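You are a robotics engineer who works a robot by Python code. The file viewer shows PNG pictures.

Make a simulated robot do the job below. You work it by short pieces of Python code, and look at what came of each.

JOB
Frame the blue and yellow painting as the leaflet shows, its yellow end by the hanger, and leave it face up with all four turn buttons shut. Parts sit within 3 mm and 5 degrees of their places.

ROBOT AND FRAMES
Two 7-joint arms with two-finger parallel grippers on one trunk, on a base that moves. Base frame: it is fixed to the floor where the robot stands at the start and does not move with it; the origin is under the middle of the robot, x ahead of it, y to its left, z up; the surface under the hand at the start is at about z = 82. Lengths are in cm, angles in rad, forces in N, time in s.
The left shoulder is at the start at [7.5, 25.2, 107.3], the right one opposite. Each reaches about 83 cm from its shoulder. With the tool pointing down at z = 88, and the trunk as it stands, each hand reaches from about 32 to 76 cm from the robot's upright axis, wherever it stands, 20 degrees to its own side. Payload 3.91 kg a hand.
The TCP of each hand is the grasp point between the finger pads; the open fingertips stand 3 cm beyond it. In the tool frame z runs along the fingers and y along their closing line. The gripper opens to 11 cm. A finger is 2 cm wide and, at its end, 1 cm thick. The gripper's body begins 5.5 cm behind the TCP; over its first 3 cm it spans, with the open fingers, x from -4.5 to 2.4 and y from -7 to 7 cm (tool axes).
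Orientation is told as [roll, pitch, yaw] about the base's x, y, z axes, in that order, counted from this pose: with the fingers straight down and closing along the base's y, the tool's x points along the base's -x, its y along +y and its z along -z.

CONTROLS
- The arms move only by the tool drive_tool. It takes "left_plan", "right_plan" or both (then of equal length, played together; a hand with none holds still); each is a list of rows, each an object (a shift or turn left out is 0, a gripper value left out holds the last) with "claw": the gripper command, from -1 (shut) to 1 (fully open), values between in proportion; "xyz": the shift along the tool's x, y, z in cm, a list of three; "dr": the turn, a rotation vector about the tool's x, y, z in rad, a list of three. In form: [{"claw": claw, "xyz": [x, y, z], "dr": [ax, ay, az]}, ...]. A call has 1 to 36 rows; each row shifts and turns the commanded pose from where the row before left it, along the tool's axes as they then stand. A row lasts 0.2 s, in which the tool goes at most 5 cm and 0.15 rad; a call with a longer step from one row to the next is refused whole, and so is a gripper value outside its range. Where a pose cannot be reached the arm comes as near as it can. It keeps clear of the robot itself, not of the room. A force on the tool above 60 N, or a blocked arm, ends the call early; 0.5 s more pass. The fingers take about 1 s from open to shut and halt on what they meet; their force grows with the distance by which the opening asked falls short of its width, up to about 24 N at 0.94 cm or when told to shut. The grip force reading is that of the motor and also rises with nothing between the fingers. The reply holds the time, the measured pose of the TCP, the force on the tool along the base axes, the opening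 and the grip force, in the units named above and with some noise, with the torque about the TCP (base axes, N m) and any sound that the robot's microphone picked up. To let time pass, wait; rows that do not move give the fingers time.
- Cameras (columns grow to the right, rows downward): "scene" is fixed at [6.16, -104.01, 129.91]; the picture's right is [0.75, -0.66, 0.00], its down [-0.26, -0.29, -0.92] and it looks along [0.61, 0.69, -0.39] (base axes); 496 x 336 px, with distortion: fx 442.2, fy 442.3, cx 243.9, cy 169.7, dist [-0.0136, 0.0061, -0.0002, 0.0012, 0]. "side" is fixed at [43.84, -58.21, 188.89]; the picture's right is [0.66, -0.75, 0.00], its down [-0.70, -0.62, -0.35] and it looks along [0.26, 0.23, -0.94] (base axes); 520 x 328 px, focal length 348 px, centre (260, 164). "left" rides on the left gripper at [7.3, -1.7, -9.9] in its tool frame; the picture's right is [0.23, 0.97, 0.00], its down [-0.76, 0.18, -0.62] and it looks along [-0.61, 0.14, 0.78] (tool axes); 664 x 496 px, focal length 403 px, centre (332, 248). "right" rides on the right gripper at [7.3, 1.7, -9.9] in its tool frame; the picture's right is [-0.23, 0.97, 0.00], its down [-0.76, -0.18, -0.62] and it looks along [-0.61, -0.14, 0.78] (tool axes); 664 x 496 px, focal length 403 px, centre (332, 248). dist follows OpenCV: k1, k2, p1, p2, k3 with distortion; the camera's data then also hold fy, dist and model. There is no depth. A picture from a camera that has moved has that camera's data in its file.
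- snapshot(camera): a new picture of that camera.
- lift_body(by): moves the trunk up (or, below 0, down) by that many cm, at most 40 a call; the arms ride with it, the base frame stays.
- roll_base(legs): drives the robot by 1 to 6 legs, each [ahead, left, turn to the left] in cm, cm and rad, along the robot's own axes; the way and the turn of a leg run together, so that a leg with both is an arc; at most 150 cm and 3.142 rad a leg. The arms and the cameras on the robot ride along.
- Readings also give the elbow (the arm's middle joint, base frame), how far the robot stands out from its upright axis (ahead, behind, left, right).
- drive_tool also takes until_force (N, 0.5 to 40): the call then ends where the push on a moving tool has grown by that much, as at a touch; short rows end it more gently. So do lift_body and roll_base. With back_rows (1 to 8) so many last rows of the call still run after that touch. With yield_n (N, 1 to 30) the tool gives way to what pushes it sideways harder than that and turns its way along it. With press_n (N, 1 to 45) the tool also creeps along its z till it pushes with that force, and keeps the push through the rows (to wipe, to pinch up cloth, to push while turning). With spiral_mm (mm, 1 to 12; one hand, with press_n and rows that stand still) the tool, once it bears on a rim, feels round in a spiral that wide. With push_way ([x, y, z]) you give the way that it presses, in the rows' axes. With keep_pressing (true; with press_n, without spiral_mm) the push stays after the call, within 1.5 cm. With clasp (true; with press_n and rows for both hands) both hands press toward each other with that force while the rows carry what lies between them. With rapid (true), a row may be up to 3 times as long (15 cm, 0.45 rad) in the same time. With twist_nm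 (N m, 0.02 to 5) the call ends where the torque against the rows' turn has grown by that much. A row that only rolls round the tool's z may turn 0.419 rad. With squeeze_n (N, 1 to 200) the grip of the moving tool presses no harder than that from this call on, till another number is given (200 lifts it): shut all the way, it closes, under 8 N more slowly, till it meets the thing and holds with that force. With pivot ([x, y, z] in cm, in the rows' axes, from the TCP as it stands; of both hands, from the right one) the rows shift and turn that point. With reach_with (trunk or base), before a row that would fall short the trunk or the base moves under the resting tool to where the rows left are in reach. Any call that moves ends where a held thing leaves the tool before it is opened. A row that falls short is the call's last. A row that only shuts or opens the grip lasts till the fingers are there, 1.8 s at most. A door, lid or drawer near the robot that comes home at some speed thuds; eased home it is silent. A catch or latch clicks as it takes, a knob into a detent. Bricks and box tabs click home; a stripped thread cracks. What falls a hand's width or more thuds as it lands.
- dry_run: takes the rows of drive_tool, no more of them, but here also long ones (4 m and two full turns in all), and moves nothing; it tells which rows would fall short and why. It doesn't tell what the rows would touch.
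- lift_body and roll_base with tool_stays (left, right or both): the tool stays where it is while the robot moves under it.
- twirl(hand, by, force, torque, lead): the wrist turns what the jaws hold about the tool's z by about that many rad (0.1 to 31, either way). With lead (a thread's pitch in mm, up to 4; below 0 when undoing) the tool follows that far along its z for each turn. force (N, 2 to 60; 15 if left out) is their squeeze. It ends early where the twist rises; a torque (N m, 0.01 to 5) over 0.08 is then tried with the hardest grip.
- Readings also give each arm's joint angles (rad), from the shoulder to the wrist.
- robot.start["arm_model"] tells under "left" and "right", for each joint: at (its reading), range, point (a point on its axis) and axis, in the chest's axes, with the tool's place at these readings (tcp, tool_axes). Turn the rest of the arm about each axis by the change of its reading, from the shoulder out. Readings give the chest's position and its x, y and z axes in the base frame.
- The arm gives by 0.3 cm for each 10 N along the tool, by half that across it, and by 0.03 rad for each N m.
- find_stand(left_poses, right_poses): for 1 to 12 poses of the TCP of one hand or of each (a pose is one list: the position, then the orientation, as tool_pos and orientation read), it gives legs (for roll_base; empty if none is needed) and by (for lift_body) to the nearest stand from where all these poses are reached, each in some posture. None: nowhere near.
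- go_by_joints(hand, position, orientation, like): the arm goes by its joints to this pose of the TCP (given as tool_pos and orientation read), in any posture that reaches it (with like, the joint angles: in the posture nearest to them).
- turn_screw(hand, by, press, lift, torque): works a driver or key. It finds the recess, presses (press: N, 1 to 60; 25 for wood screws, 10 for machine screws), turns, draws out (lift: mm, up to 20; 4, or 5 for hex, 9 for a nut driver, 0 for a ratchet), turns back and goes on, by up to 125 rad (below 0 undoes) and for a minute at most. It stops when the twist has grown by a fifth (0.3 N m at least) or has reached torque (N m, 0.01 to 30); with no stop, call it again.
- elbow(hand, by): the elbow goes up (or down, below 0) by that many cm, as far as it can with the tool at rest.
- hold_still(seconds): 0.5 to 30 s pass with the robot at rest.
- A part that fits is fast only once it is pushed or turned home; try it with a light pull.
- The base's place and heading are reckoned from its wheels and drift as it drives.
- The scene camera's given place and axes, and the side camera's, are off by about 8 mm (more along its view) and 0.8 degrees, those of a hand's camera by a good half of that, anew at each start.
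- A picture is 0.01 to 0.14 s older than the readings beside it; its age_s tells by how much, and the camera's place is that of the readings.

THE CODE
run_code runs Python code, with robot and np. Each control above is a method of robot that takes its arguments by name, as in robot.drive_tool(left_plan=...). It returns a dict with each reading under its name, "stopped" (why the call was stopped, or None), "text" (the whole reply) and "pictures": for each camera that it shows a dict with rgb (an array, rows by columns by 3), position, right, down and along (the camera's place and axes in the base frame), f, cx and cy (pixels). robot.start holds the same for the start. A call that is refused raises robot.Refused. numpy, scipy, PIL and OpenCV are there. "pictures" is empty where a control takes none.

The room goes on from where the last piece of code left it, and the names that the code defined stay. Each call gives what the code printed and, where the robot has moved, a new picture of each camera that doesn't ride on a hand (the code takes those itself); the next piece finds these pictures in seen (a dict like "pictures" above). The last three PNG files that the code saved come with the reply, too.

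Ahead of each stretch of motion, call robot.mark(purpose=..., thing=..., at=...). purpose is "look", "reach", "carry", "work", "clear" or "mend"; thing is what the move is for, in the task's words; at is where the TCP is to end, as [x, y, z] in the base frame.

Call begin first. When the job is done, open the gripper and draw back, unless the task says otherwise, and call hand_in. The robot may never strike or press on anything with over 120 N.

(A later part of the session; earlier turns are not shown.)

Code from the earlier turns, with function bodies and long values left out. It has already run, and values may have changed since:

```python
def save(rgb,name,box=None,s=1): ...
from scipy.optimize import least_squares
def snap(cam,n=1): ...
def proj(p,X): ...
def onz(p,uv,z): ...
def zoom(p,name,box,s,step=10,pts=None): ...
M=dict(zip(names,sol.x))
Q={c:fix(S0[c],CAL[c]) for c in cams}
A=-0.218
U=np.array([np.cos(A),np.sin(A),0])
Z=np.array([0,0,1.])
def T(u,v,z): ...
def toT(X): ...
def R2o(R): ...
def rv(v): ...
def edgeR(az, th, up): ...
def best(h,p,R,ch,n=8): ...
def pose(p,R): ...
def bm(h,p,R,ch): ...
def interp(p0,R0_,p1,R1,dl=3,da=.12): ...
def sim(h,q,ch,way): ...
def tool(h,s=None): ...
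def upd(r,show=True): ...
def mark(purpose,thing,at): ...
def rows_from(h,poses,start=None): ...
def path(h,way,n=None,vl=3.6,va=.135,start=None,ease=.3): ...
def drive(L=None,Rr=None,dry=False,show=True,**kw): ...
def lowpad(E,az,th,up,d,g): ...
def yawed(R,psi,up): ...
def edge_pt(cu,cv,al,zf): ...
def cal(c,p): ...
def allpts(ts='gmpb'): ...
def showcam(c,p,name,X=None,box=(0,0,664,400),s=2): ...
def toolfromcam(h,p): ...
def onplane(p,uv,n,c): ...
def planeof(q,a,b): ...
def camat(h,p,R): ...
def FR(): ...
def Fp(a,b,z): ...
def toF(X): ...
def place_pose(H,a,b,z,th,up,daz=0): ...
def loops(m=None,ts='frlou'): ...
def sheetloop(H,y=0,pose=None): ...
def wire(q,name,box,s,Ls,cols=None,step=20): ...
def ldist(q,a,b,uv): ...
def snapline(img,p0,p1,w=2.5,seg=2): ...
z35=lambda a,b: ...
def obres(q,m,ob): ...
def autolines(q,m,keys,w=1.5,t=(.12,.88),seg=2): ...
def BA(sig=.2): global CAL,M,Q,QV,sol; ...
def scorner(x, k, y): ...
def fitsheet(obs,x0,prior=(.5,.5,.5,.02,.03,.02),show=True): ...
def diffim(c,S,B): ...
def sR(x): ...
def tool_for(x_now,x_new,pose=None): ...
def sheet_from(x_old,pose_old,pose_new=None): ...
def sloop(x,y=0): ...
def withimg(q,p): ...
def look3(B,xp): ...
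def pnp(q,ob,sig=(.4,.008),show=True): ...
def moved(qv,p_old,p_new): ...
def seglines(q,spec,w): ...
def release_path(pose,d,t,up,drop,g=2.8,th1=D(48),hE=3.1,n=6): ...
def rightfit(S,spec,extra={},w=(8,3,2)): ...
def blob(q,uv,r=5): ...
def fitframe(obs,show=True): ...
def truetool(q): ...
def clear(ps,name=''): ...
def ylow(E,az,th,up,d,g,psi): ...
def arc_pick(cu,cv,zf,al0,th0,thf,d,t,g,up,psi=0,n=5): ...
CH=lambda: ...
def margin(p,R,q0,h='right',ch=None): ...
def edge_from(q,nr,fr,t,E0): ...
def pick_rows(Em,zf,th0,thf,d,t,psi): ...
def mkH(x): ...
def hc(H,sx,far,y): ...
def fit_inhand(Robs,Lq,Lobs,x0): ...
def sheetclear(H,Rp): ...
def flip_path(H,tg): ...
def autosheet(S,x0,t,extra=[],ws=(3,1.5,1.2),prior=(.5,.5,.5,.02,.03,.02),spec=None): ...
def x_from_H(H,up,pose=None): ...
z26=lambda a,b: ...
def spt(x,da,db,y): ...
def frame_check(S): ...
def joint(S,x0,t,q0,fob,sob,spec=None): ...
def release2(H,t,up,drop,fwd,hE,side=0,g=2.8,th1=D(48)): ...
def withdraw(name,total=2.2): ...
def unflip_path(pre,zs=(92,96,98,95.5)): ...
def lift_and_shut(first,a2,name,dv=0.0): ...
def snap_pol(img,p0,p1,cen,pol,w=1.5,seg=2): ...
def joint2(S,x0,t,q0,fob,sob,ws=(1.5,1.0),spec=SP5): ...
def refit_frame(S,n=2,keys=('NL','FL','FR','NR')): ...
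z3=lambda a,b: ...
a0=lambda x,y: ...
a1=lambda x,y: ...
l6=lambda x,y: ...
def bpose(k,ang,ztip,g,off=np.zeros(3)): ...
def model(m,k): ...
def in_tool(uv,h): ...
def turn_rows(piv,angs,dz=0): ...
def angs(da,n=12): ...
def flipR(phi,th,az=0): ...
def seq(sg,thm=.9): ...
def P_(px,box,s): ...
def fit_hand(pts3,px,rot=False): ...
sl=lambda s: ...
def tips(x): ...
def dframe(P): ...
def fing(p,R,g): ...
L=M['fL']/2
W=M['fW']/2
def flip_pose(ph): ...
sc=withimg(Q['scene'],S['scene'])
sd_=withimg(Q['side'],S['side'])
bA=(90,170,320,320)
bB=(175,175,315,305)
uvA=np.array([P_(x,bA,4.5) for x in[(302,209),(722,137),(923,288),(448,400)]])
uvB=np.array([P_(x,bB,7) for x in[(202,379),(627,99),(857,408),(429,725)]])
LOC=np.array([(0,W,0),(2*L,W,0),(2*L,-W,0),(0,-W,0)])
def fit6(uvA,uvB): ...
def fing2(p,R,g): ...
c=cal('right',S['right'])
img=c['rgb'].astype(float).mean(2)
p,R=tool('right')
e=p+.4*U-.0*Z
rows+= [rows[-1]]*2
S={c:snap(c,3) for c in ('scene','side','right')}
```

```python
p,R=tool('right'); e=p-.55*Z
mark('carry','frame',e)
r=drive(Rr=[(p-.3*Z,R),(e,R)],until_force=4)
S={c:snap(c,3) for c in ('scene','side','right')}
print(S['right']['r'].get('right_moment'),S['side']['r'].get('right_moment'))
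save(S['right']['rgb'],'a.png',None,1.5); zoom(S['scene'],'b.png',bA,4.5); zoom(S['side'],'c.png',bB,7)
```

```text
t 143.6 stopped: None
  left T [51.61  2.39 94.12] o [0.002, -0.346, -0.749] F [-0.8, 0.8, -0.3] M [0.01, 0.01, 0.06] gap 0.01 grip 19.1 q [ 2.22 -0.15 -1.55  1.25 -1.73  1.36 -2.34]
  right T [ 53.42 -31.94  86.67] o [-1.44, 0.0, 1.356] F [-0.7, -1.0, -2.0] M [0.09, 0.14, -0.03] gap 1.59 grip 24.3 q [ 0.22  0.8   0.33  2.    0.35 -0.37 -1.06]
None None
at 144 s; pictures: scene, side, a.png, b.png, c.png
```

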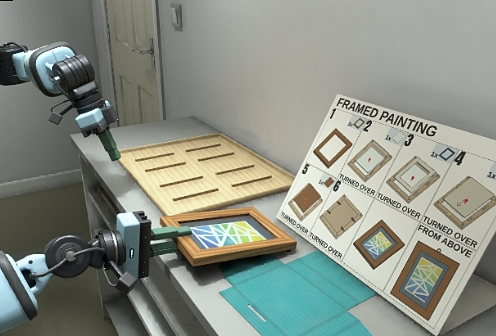

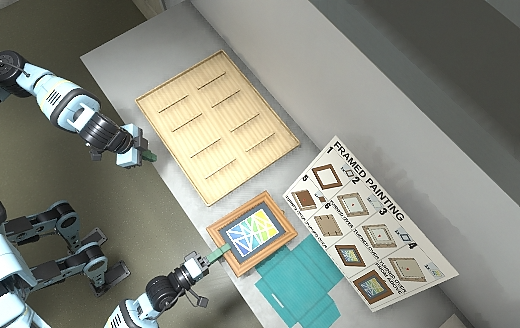

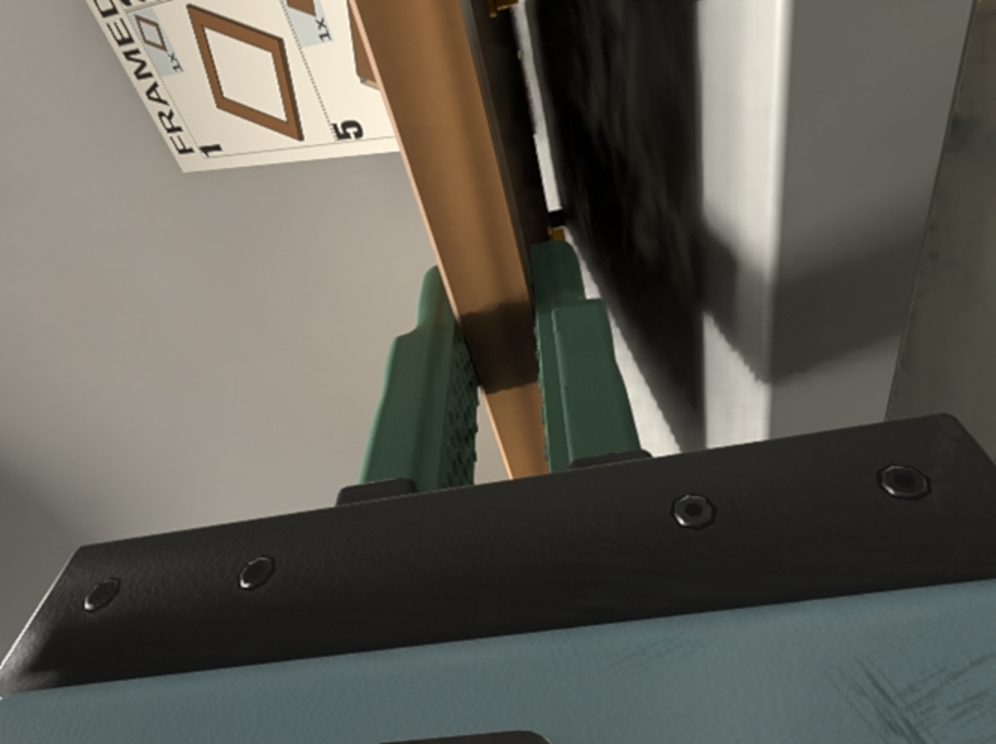

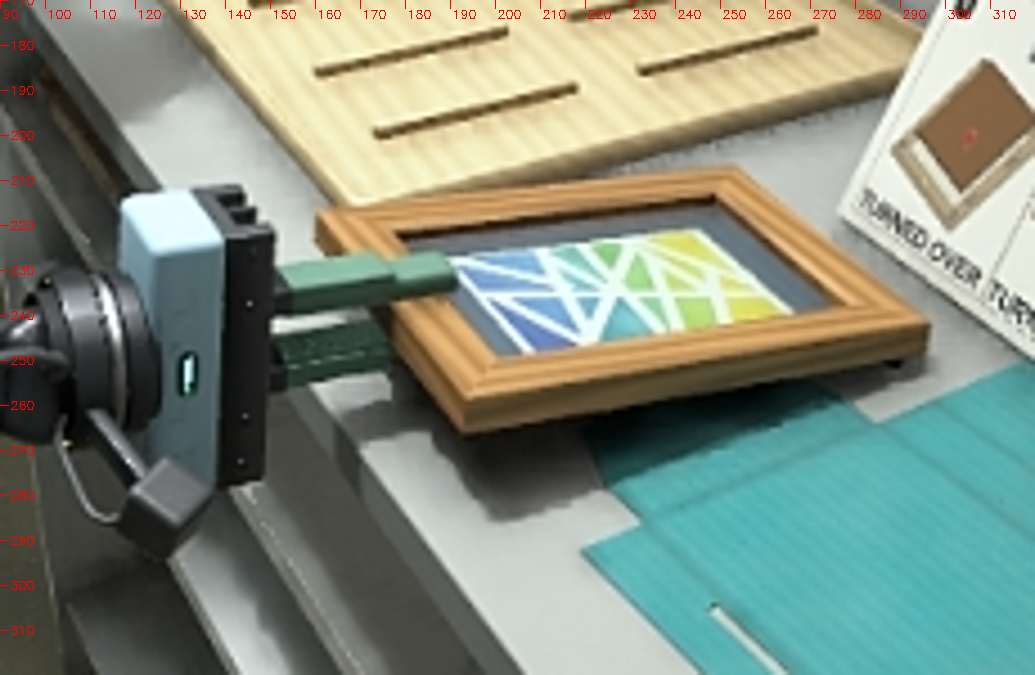

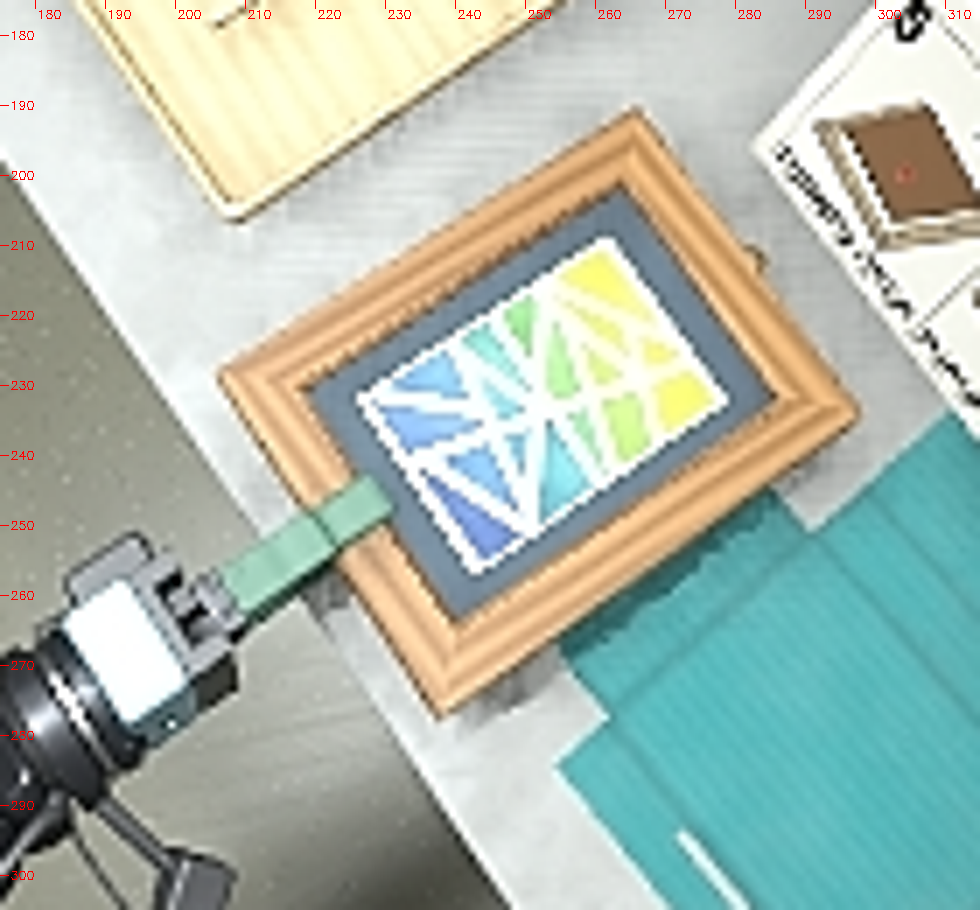

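```python
p,R=tool('right')
E=p+R@np.array([0,1.2,.05]); print(toT(E))
rows=[(p,R,1.9),(p,R,2.4)]
for th,g in((.19,2.8),(.28,3.2),(.38,3.6),(.48,4.1),(.58,4.6),(.66,5.0),(.7,5.4)):
    R1=edgeR(0,th,-1); t=E-R1@np.array([0,g/2,.05]); rows.append((t,R1,g))
    print(toT(t).round(2),'tip low',toT(t+R1@np.array([0,g/2+1.1,3])).round(2),'step',toT(t+R1@np.array([0,g/2+1.5,.3])).round(2),'upper clear %.2f'%(g*np.cos(th-.12)-2.95*np.sin(th-.12)-1.55),'rail',toT(t+R1@np.array([0,7,-5.5])).round(1))
d=drive(Rr=rows,dry=True); assert 'every row' in d['text']
mark('carry','frame',rows[-1][0]-2.5*U)
r=drive(Rr=rows,until_force=6)
S={c:snap(c,3) for c in ('scene','side','right')}
save(S['right']['rgb'],'a.png',None,1.5); zoom(S['scene'],'b.png',bA,4.5); zoom(S['side'],'c.png',bB,7)
```

```text
[ 53.316 -31.942  85.474]
[ 53.53 -31.94  86.86] tip low [ 56.   -31.94  83.84] step [ 53.28 -31.94  83.95] upper clear 1.04 rail [ 46.8 -31.9  81. ]
[ 53.71 -31.94  87.03] tip low [ 55.85 -31.94  83.6 ] step [ 53.14 -31.94  83.96] upper clear 1.14 rail [ 46.5 -31.9  81.8]
[ 53.94 -31.94  87.16] tip low [ 55.65 -31.94  83.36] step [ 52.99 -31.94  83.99] upper clear 1.17 rail [ 46.2 -31.9  82.7]
[ 54.22 -31.94  87.32] tip low [ 55.42 -31.94  83.14] step [ 52.84 -31.94  84.03] upper clear 1.25 rail [ 46.1 -31.9  83.6]
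[ 54.53 -31.94  87.42] tip low [ 55.18 -31.94  82.94] step [ 52.7  -31.94  84.08] upper clear 1.26 rail [ 46.1 -31.9  84.6]
[ 54.81 -31.94  87.48] tip low [ 54.97 -31.94  82.8 ] step [ 52.59 -31.94  84.14] upper clear 1.22 rail [ 46.2 -31.9  85.3]
[ 55.02 -31.94  87.57] tip low [ 54.86 -31.94  82.73] step [ 52.54 -31.94  84.17] upper clear 1.35 rail [ 46.3 -31.9  85.8]
every row is in reach
t 146.1 stopped: None
  left T [51.59  2.37 94.12] o [0.002, -0.346, -0.749] F [0.8, 0.1, -0.5] M [0.01, -0.02, 0.02] gap 0.01 grip 18.7 q [ 2.22 -0.15 -1.55  1.25 -1.73  1.36 -2.34]
  right T [ 54.8  -32.2   87.46] o [-0.864, 0.001, 1.348] F [-0.5, -0.2, -1.0] M [0.01, 0.06, -0.04] gap 5.41 grip 0.8 q [ 0.44  1.3   0.08  1.95  0.88 -0.88 -1.  ]
at 146 s; pictures: scene, side, a.png, b.png, c.png
```

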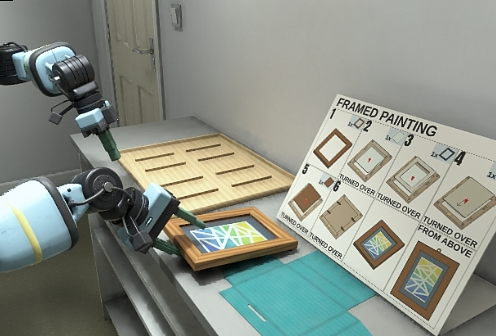

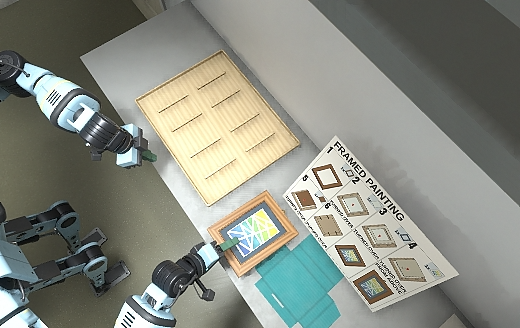

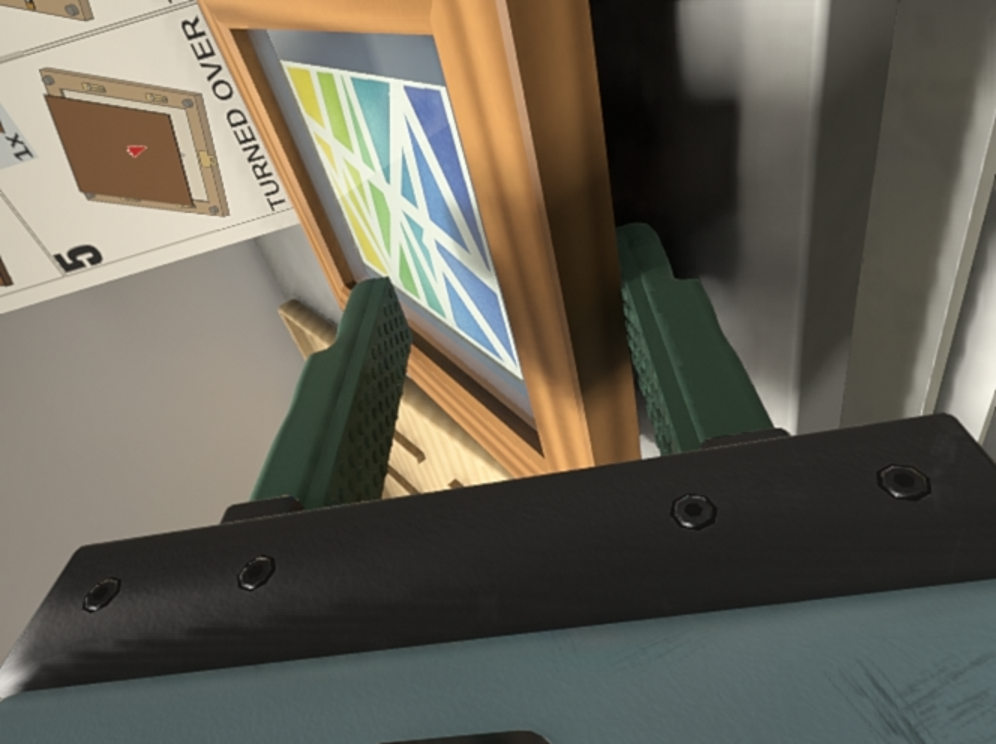

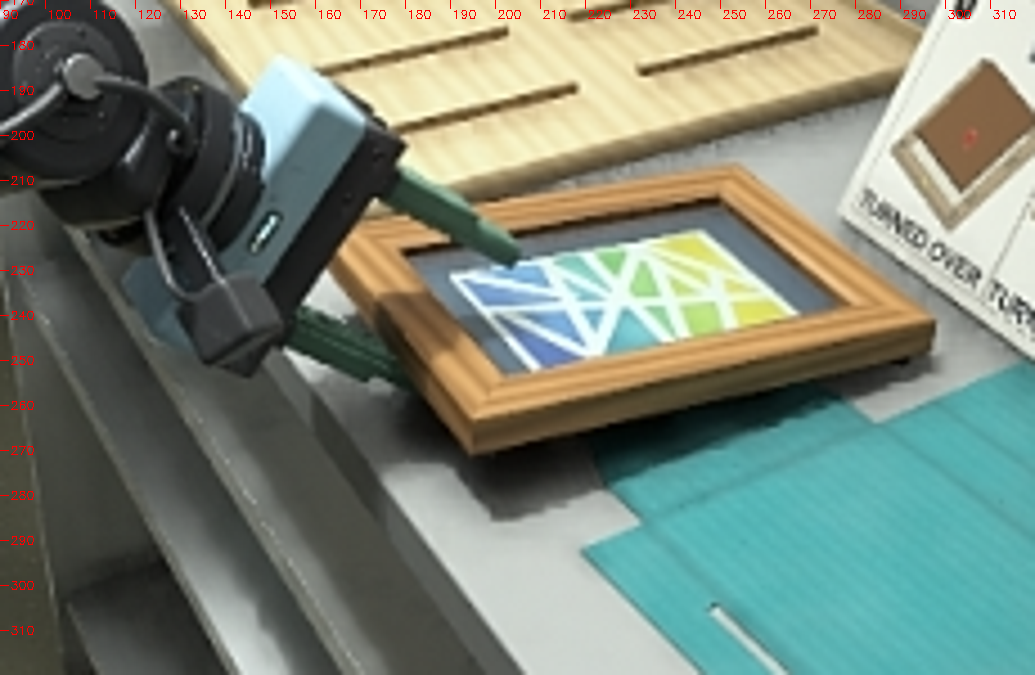

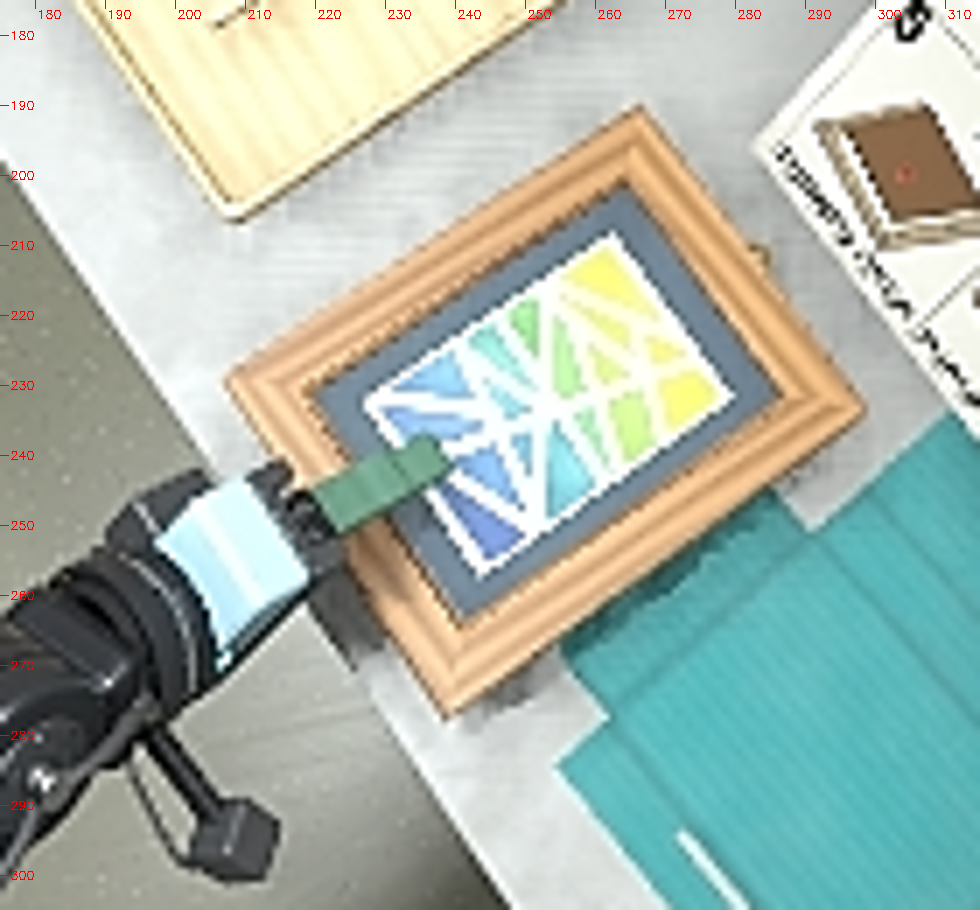

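```python
c=cal('right',S['right'])
for uv in[(824,10),(812,215),(797,420)]: print(toT(onplane(c,np.array(uv)/1.5,U,51.05-.12)).round(2))
p,R=tool('right'); print('tip low',toT(p+R@np.array([0,2.7+1.0,3])).round(2))
rows=[(p-x*U+.03*Z,R) for x in(.2,.55,.95,1.35,1.7,2.0,2.3,2.6,2.9)]
mark('carry','frame',rows[-1][0])
r=drive(Rr=rows,until_force=5)
print([l for l in r['text'].split('\n') if not l.startswith(('left','right','chest','t:','trunk','robot','stands'))])
S={c:snap(c,3) for c in ('scene','side','right')}
save(S['right']['rgb'],'a.png',None,1.5); zoom(S['scene'],'b.png',bA,4.5); zoom(S['side'],'c.png',bB,7)
```

```text
[ 50.93 -37.64  82.95]
[ 50.93 -34.29  82.75]
[ 50.93 -28.95  82.55]
tip low [ 54.68 -32.2   82.7 ]
t 148.2 stopped: None
  left T [51.58  2.39 94.13] o [0.002, -0.347, -0.749] F [-0.6, -0.6, 0.3] M [0.01, 0.01, 0.01] gap 0.01 grip 18.8 q [ 2.22 -0.15 -1.55  1.25 -1.73  1.36 -2.34]
  right T [ 51.94 -32.06  87.54] o [-0.864, -0.001, 1.35] F [0.4, -0.4, -0.2] M [-0.01, 0.03, 0.01] gap 5.36 grip 0.1 q [ 0.2   1.23  0.35  2.05  0.86 -0.93 -1.03]
[]
at 148 s; pictures: scene, side, a.png, b.png, c.png
```

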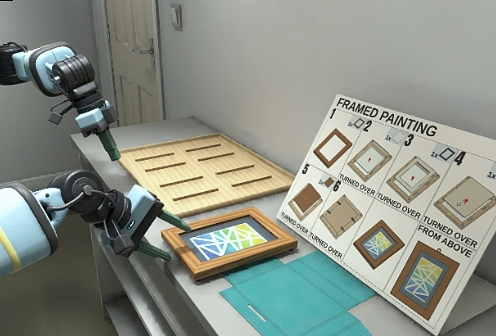

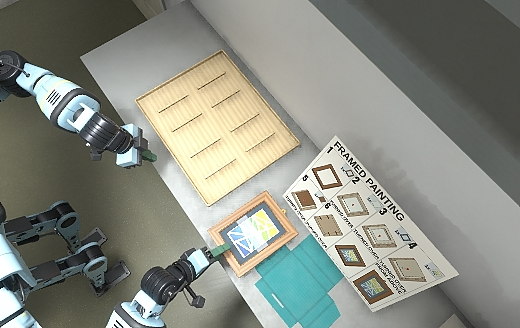

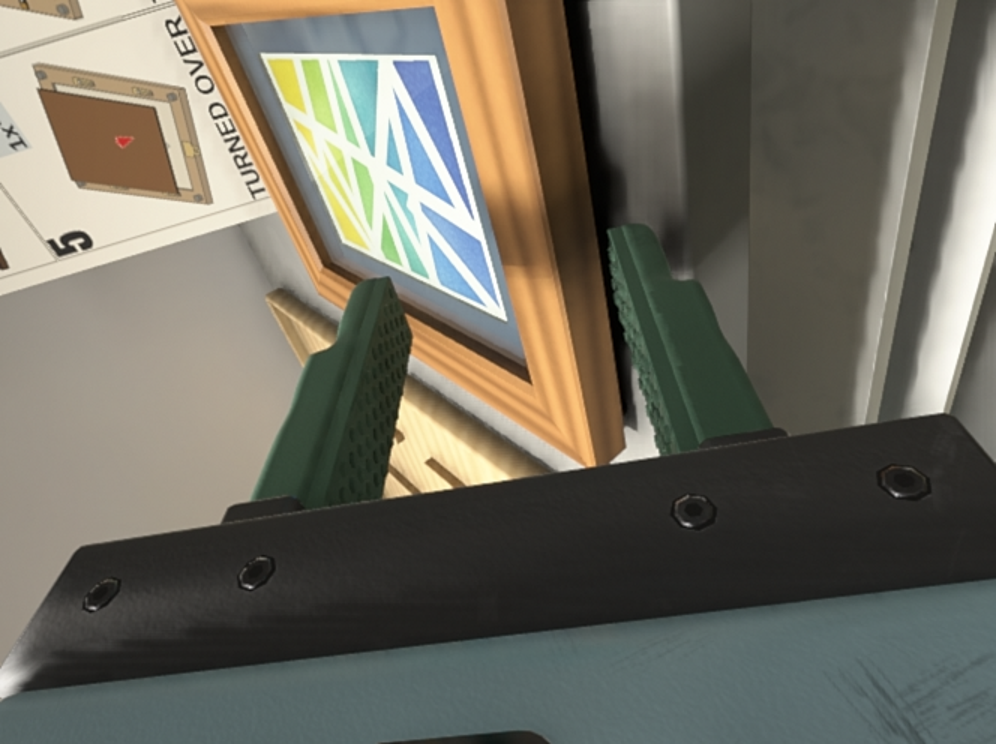

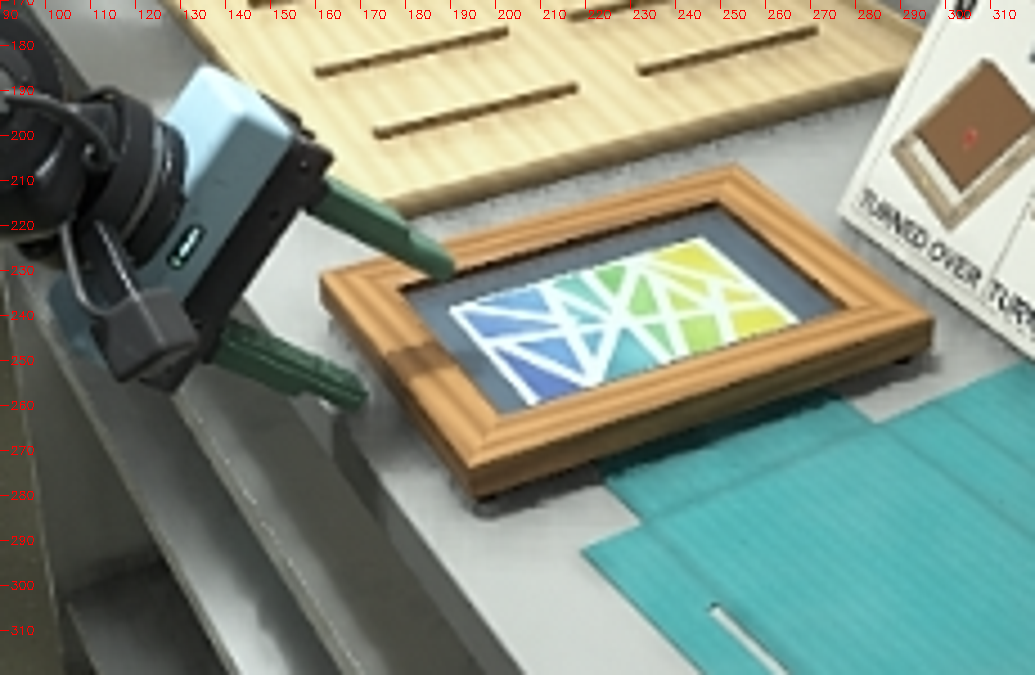

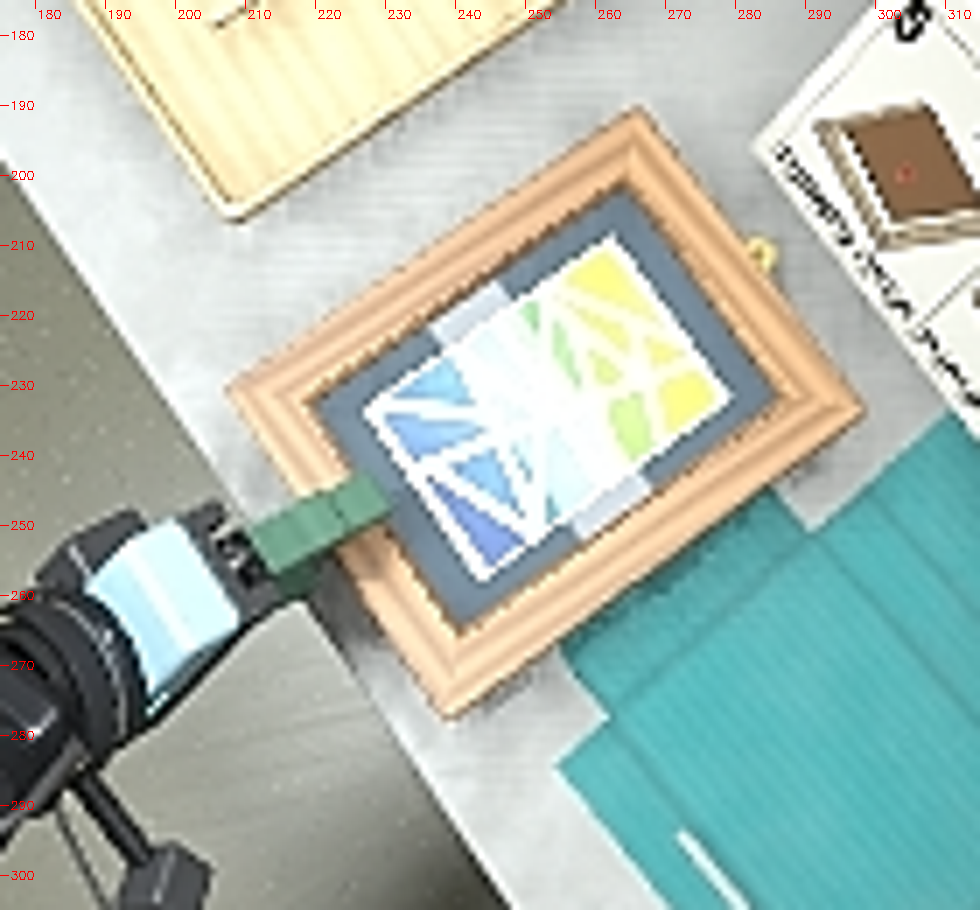

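```python
p,R=tool('right'); e=p-7.5*U+12*Z
rows=path('right',[(p-2.5*U+3*Z,R,5.4),(e,R,11)],vl=3.0)
pl,Rl=tool('left')
d=drive(Rr=rows,dry=True); assert 'every row' in d['text']
mark('clear','frame',e)
r=drive(L=[(pl,Rl,11)],Rr=rows)
S={c:snap(c,4) for c in ('scene','side','right')}
save(S['right']['rgb'],'a.png',None,1.5); zoom(S['scene'],'b.png',(140,90,496,336),3); zoom(S['side'],'c.png',bB,7)
```

```text
every row is in reach
t 149.7 stopped: None
  left T [51.62  2.4  94.08] o [0.0, -0.346, -0.749] F [-0.2, 0.5, -0.6] M [0.0, -0.02, 0.02] gap 11.0 grip 0.2 q [ 2.22 -0.15 -1.55  1.25 -1.73  1.36 -2.34]
  right T [ 44.39 -32.06  99.65] o [-0.868, 0.001, 1.349] F [1.2, -0.4, 0.6] M [0.04, -0.01, 0.01] gap 11.01 grip 0.1 q [ 0.09  1.13  0.91  2.29  1.13 -1.35 -1.14]
at 150 s; pictures: scene, side, a.png, b.png, c.png
```

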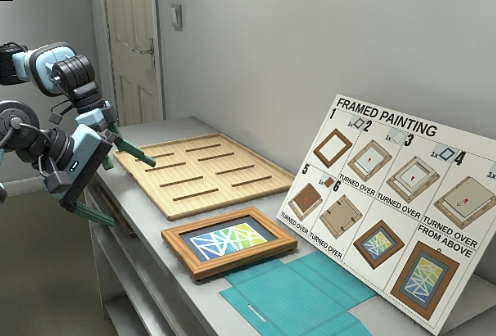

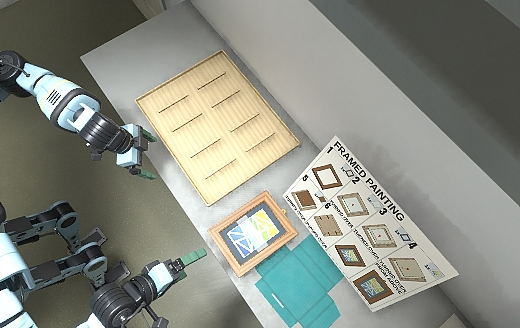

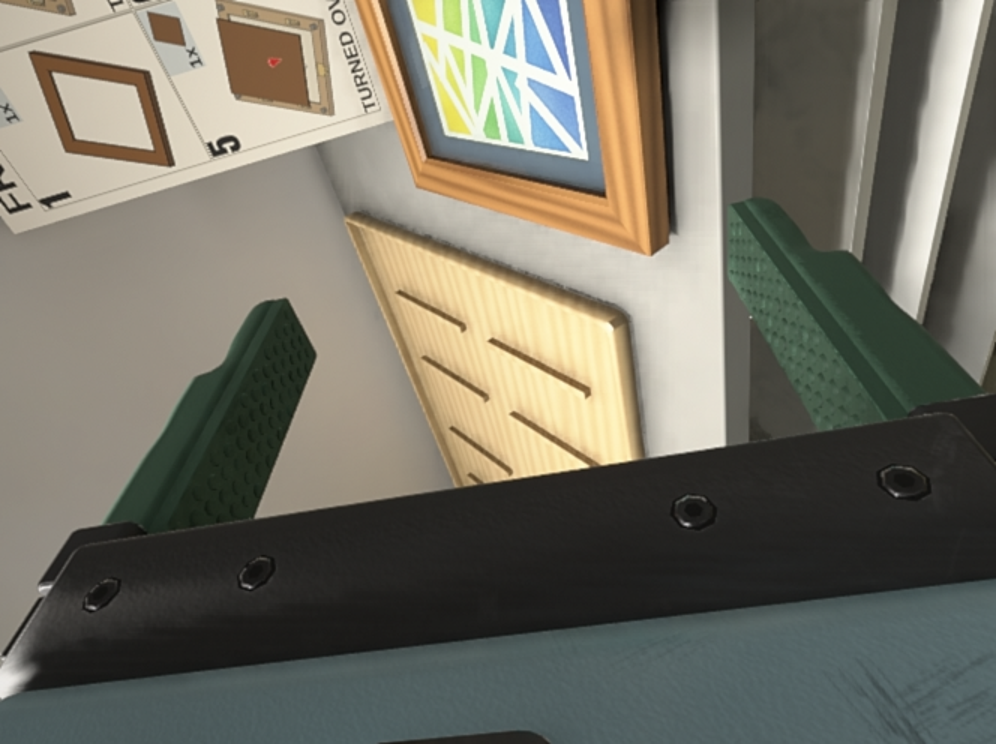

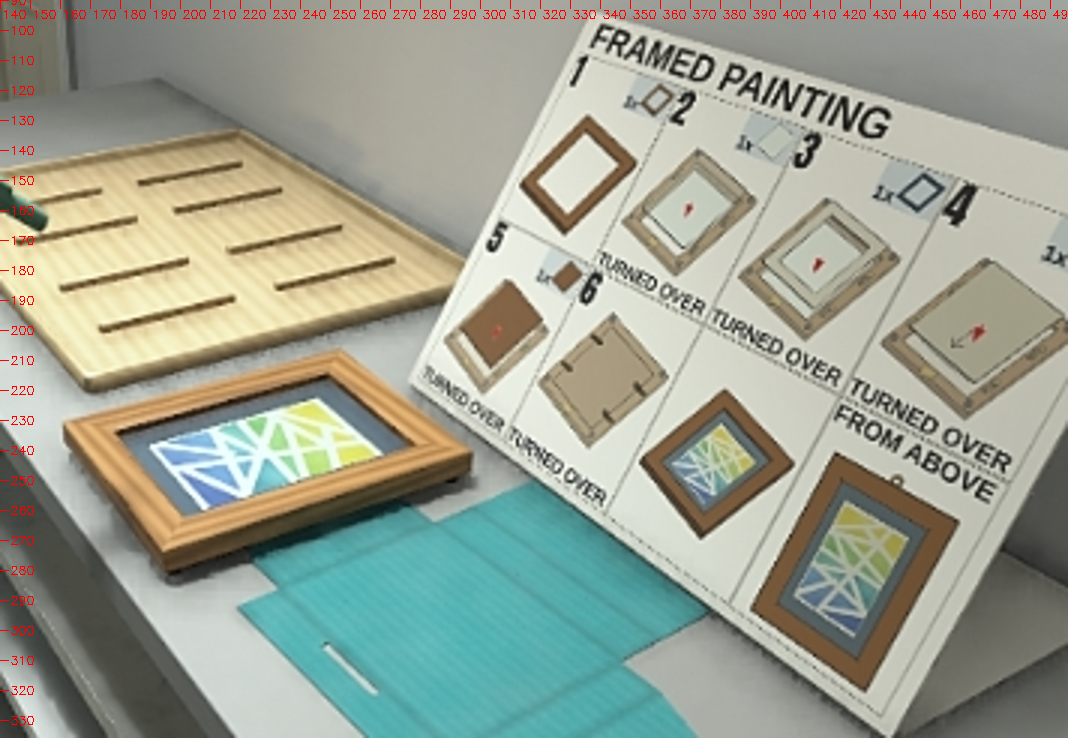

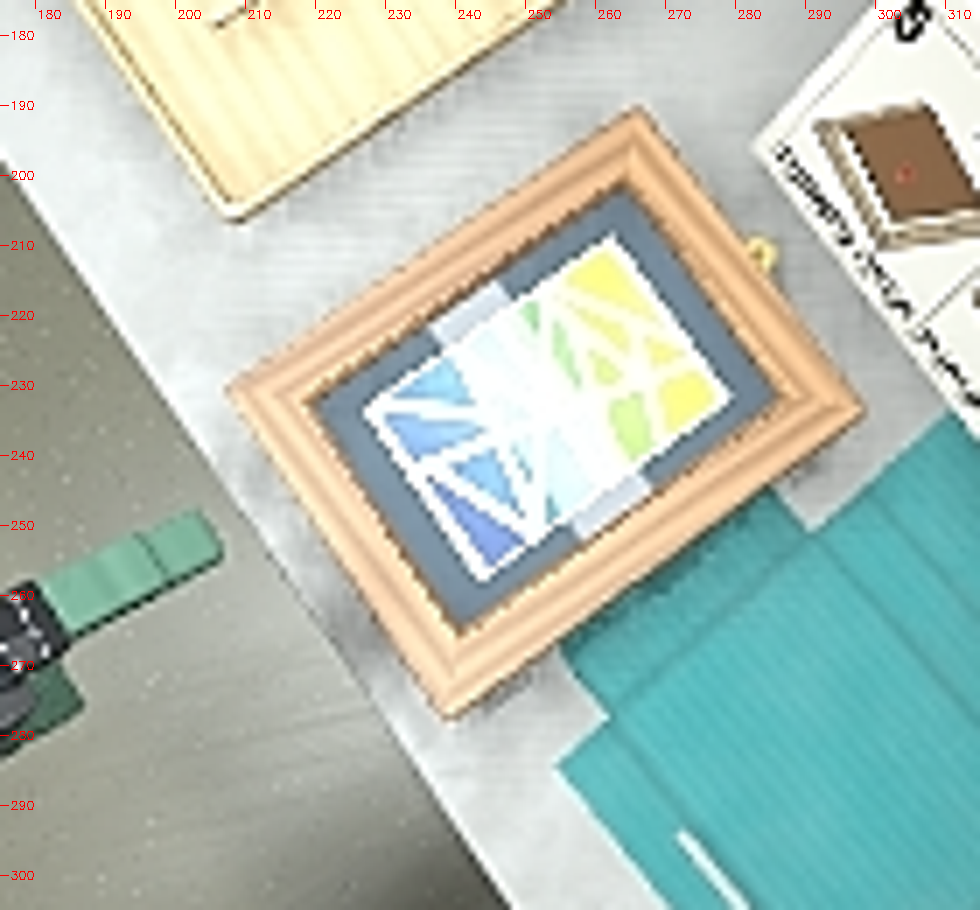

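```python
sc=withimg(Q['scene'],S['scene']); sd_=withimg(Q['side'],S['side'])
uvA=np.array([P_(x,bA,4.5) for x in[(320,275),(738,163),(934,316),(473,469)]]); uvB=np.array([P_(x,bB,7) for x in[(224,390),(638,104),(868,408),(448,722)]])
x6=fit6(uvA,uvB)
win=toT(np.array([onz(sd_,P_(x,bB,7),83.3) for x in[(362,409),(613,234),(735,397),(482,583)]])); ctr=np.array([x6[0]+L*np.cos(x6[5]),x6[1]+L*np.sin(x6[5])])
dd=(win[1]+win[2]-win[0]-win[3]); print('mat window off centre (cm)',(win.mean(0)[:2]-ctr).round(2),'turn (deg)',np.degrees(np.arctan2(dd[1],dd[0])-x6[5]).round(1))
p0=robot.start['pictures']
save(np.vstack([p0['side']['rgb'],S['side']['rgb']]),'a.png',None,1.6); save(np.vstack([p0['scene']['rgb'],S['scene']['rgb']]),'b.png',None,1.6)
```

```text
near top edge mid [ 53.6  -32.43  83.83] roll,pitch,yaw [ 0.    -0.003 -0.005] rms 0.21
[[ 53.64 -24.03  83.83]
 [ 75.48 -24.14  83.9 ]
 [ 75.4  -40.93  83.89]
 [ 53.56 -40.82  83.83]]
mat window off centre (cm) [ 0.01 -0.13] turn (deg) -0.1
at 150 s; pictures: a.png, b.png
```

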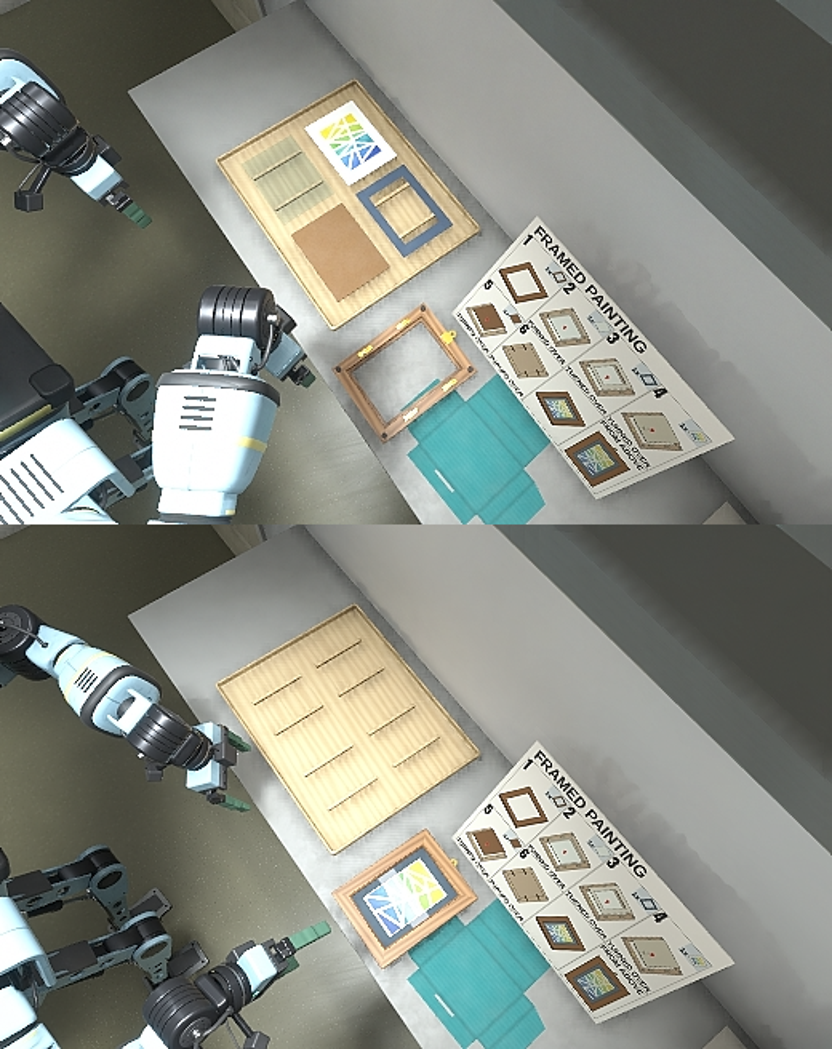

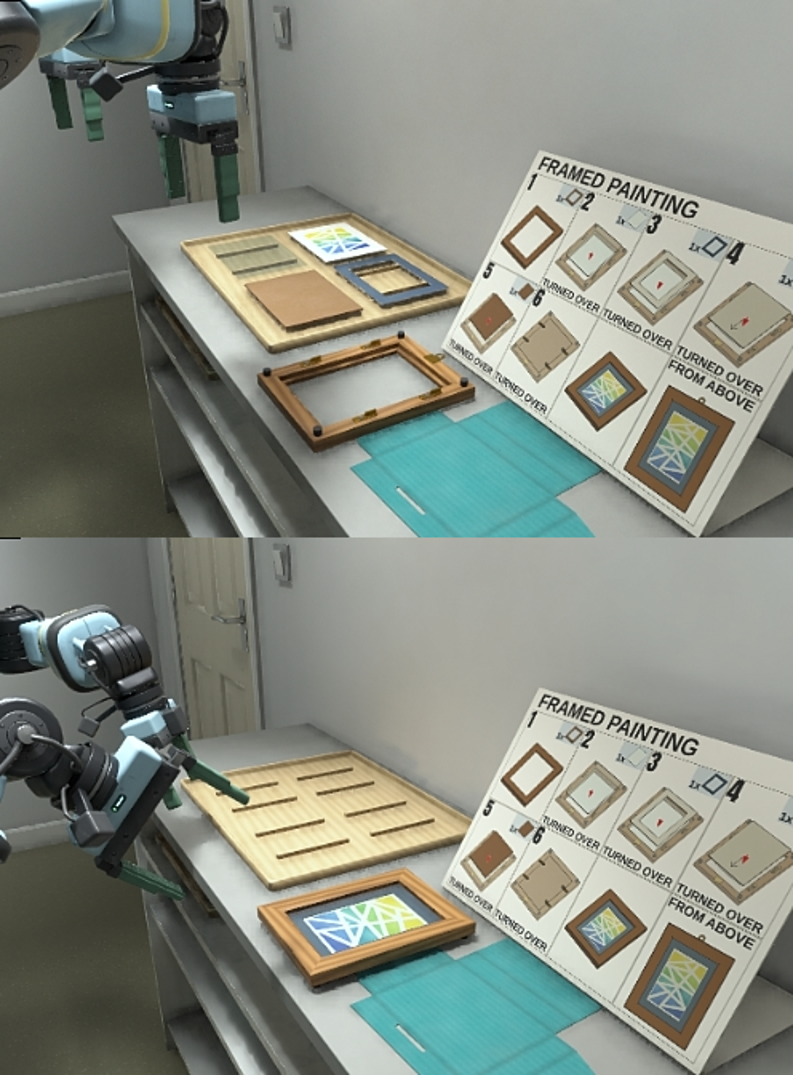

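Request:
hand_in()

```text
Handed in.
```

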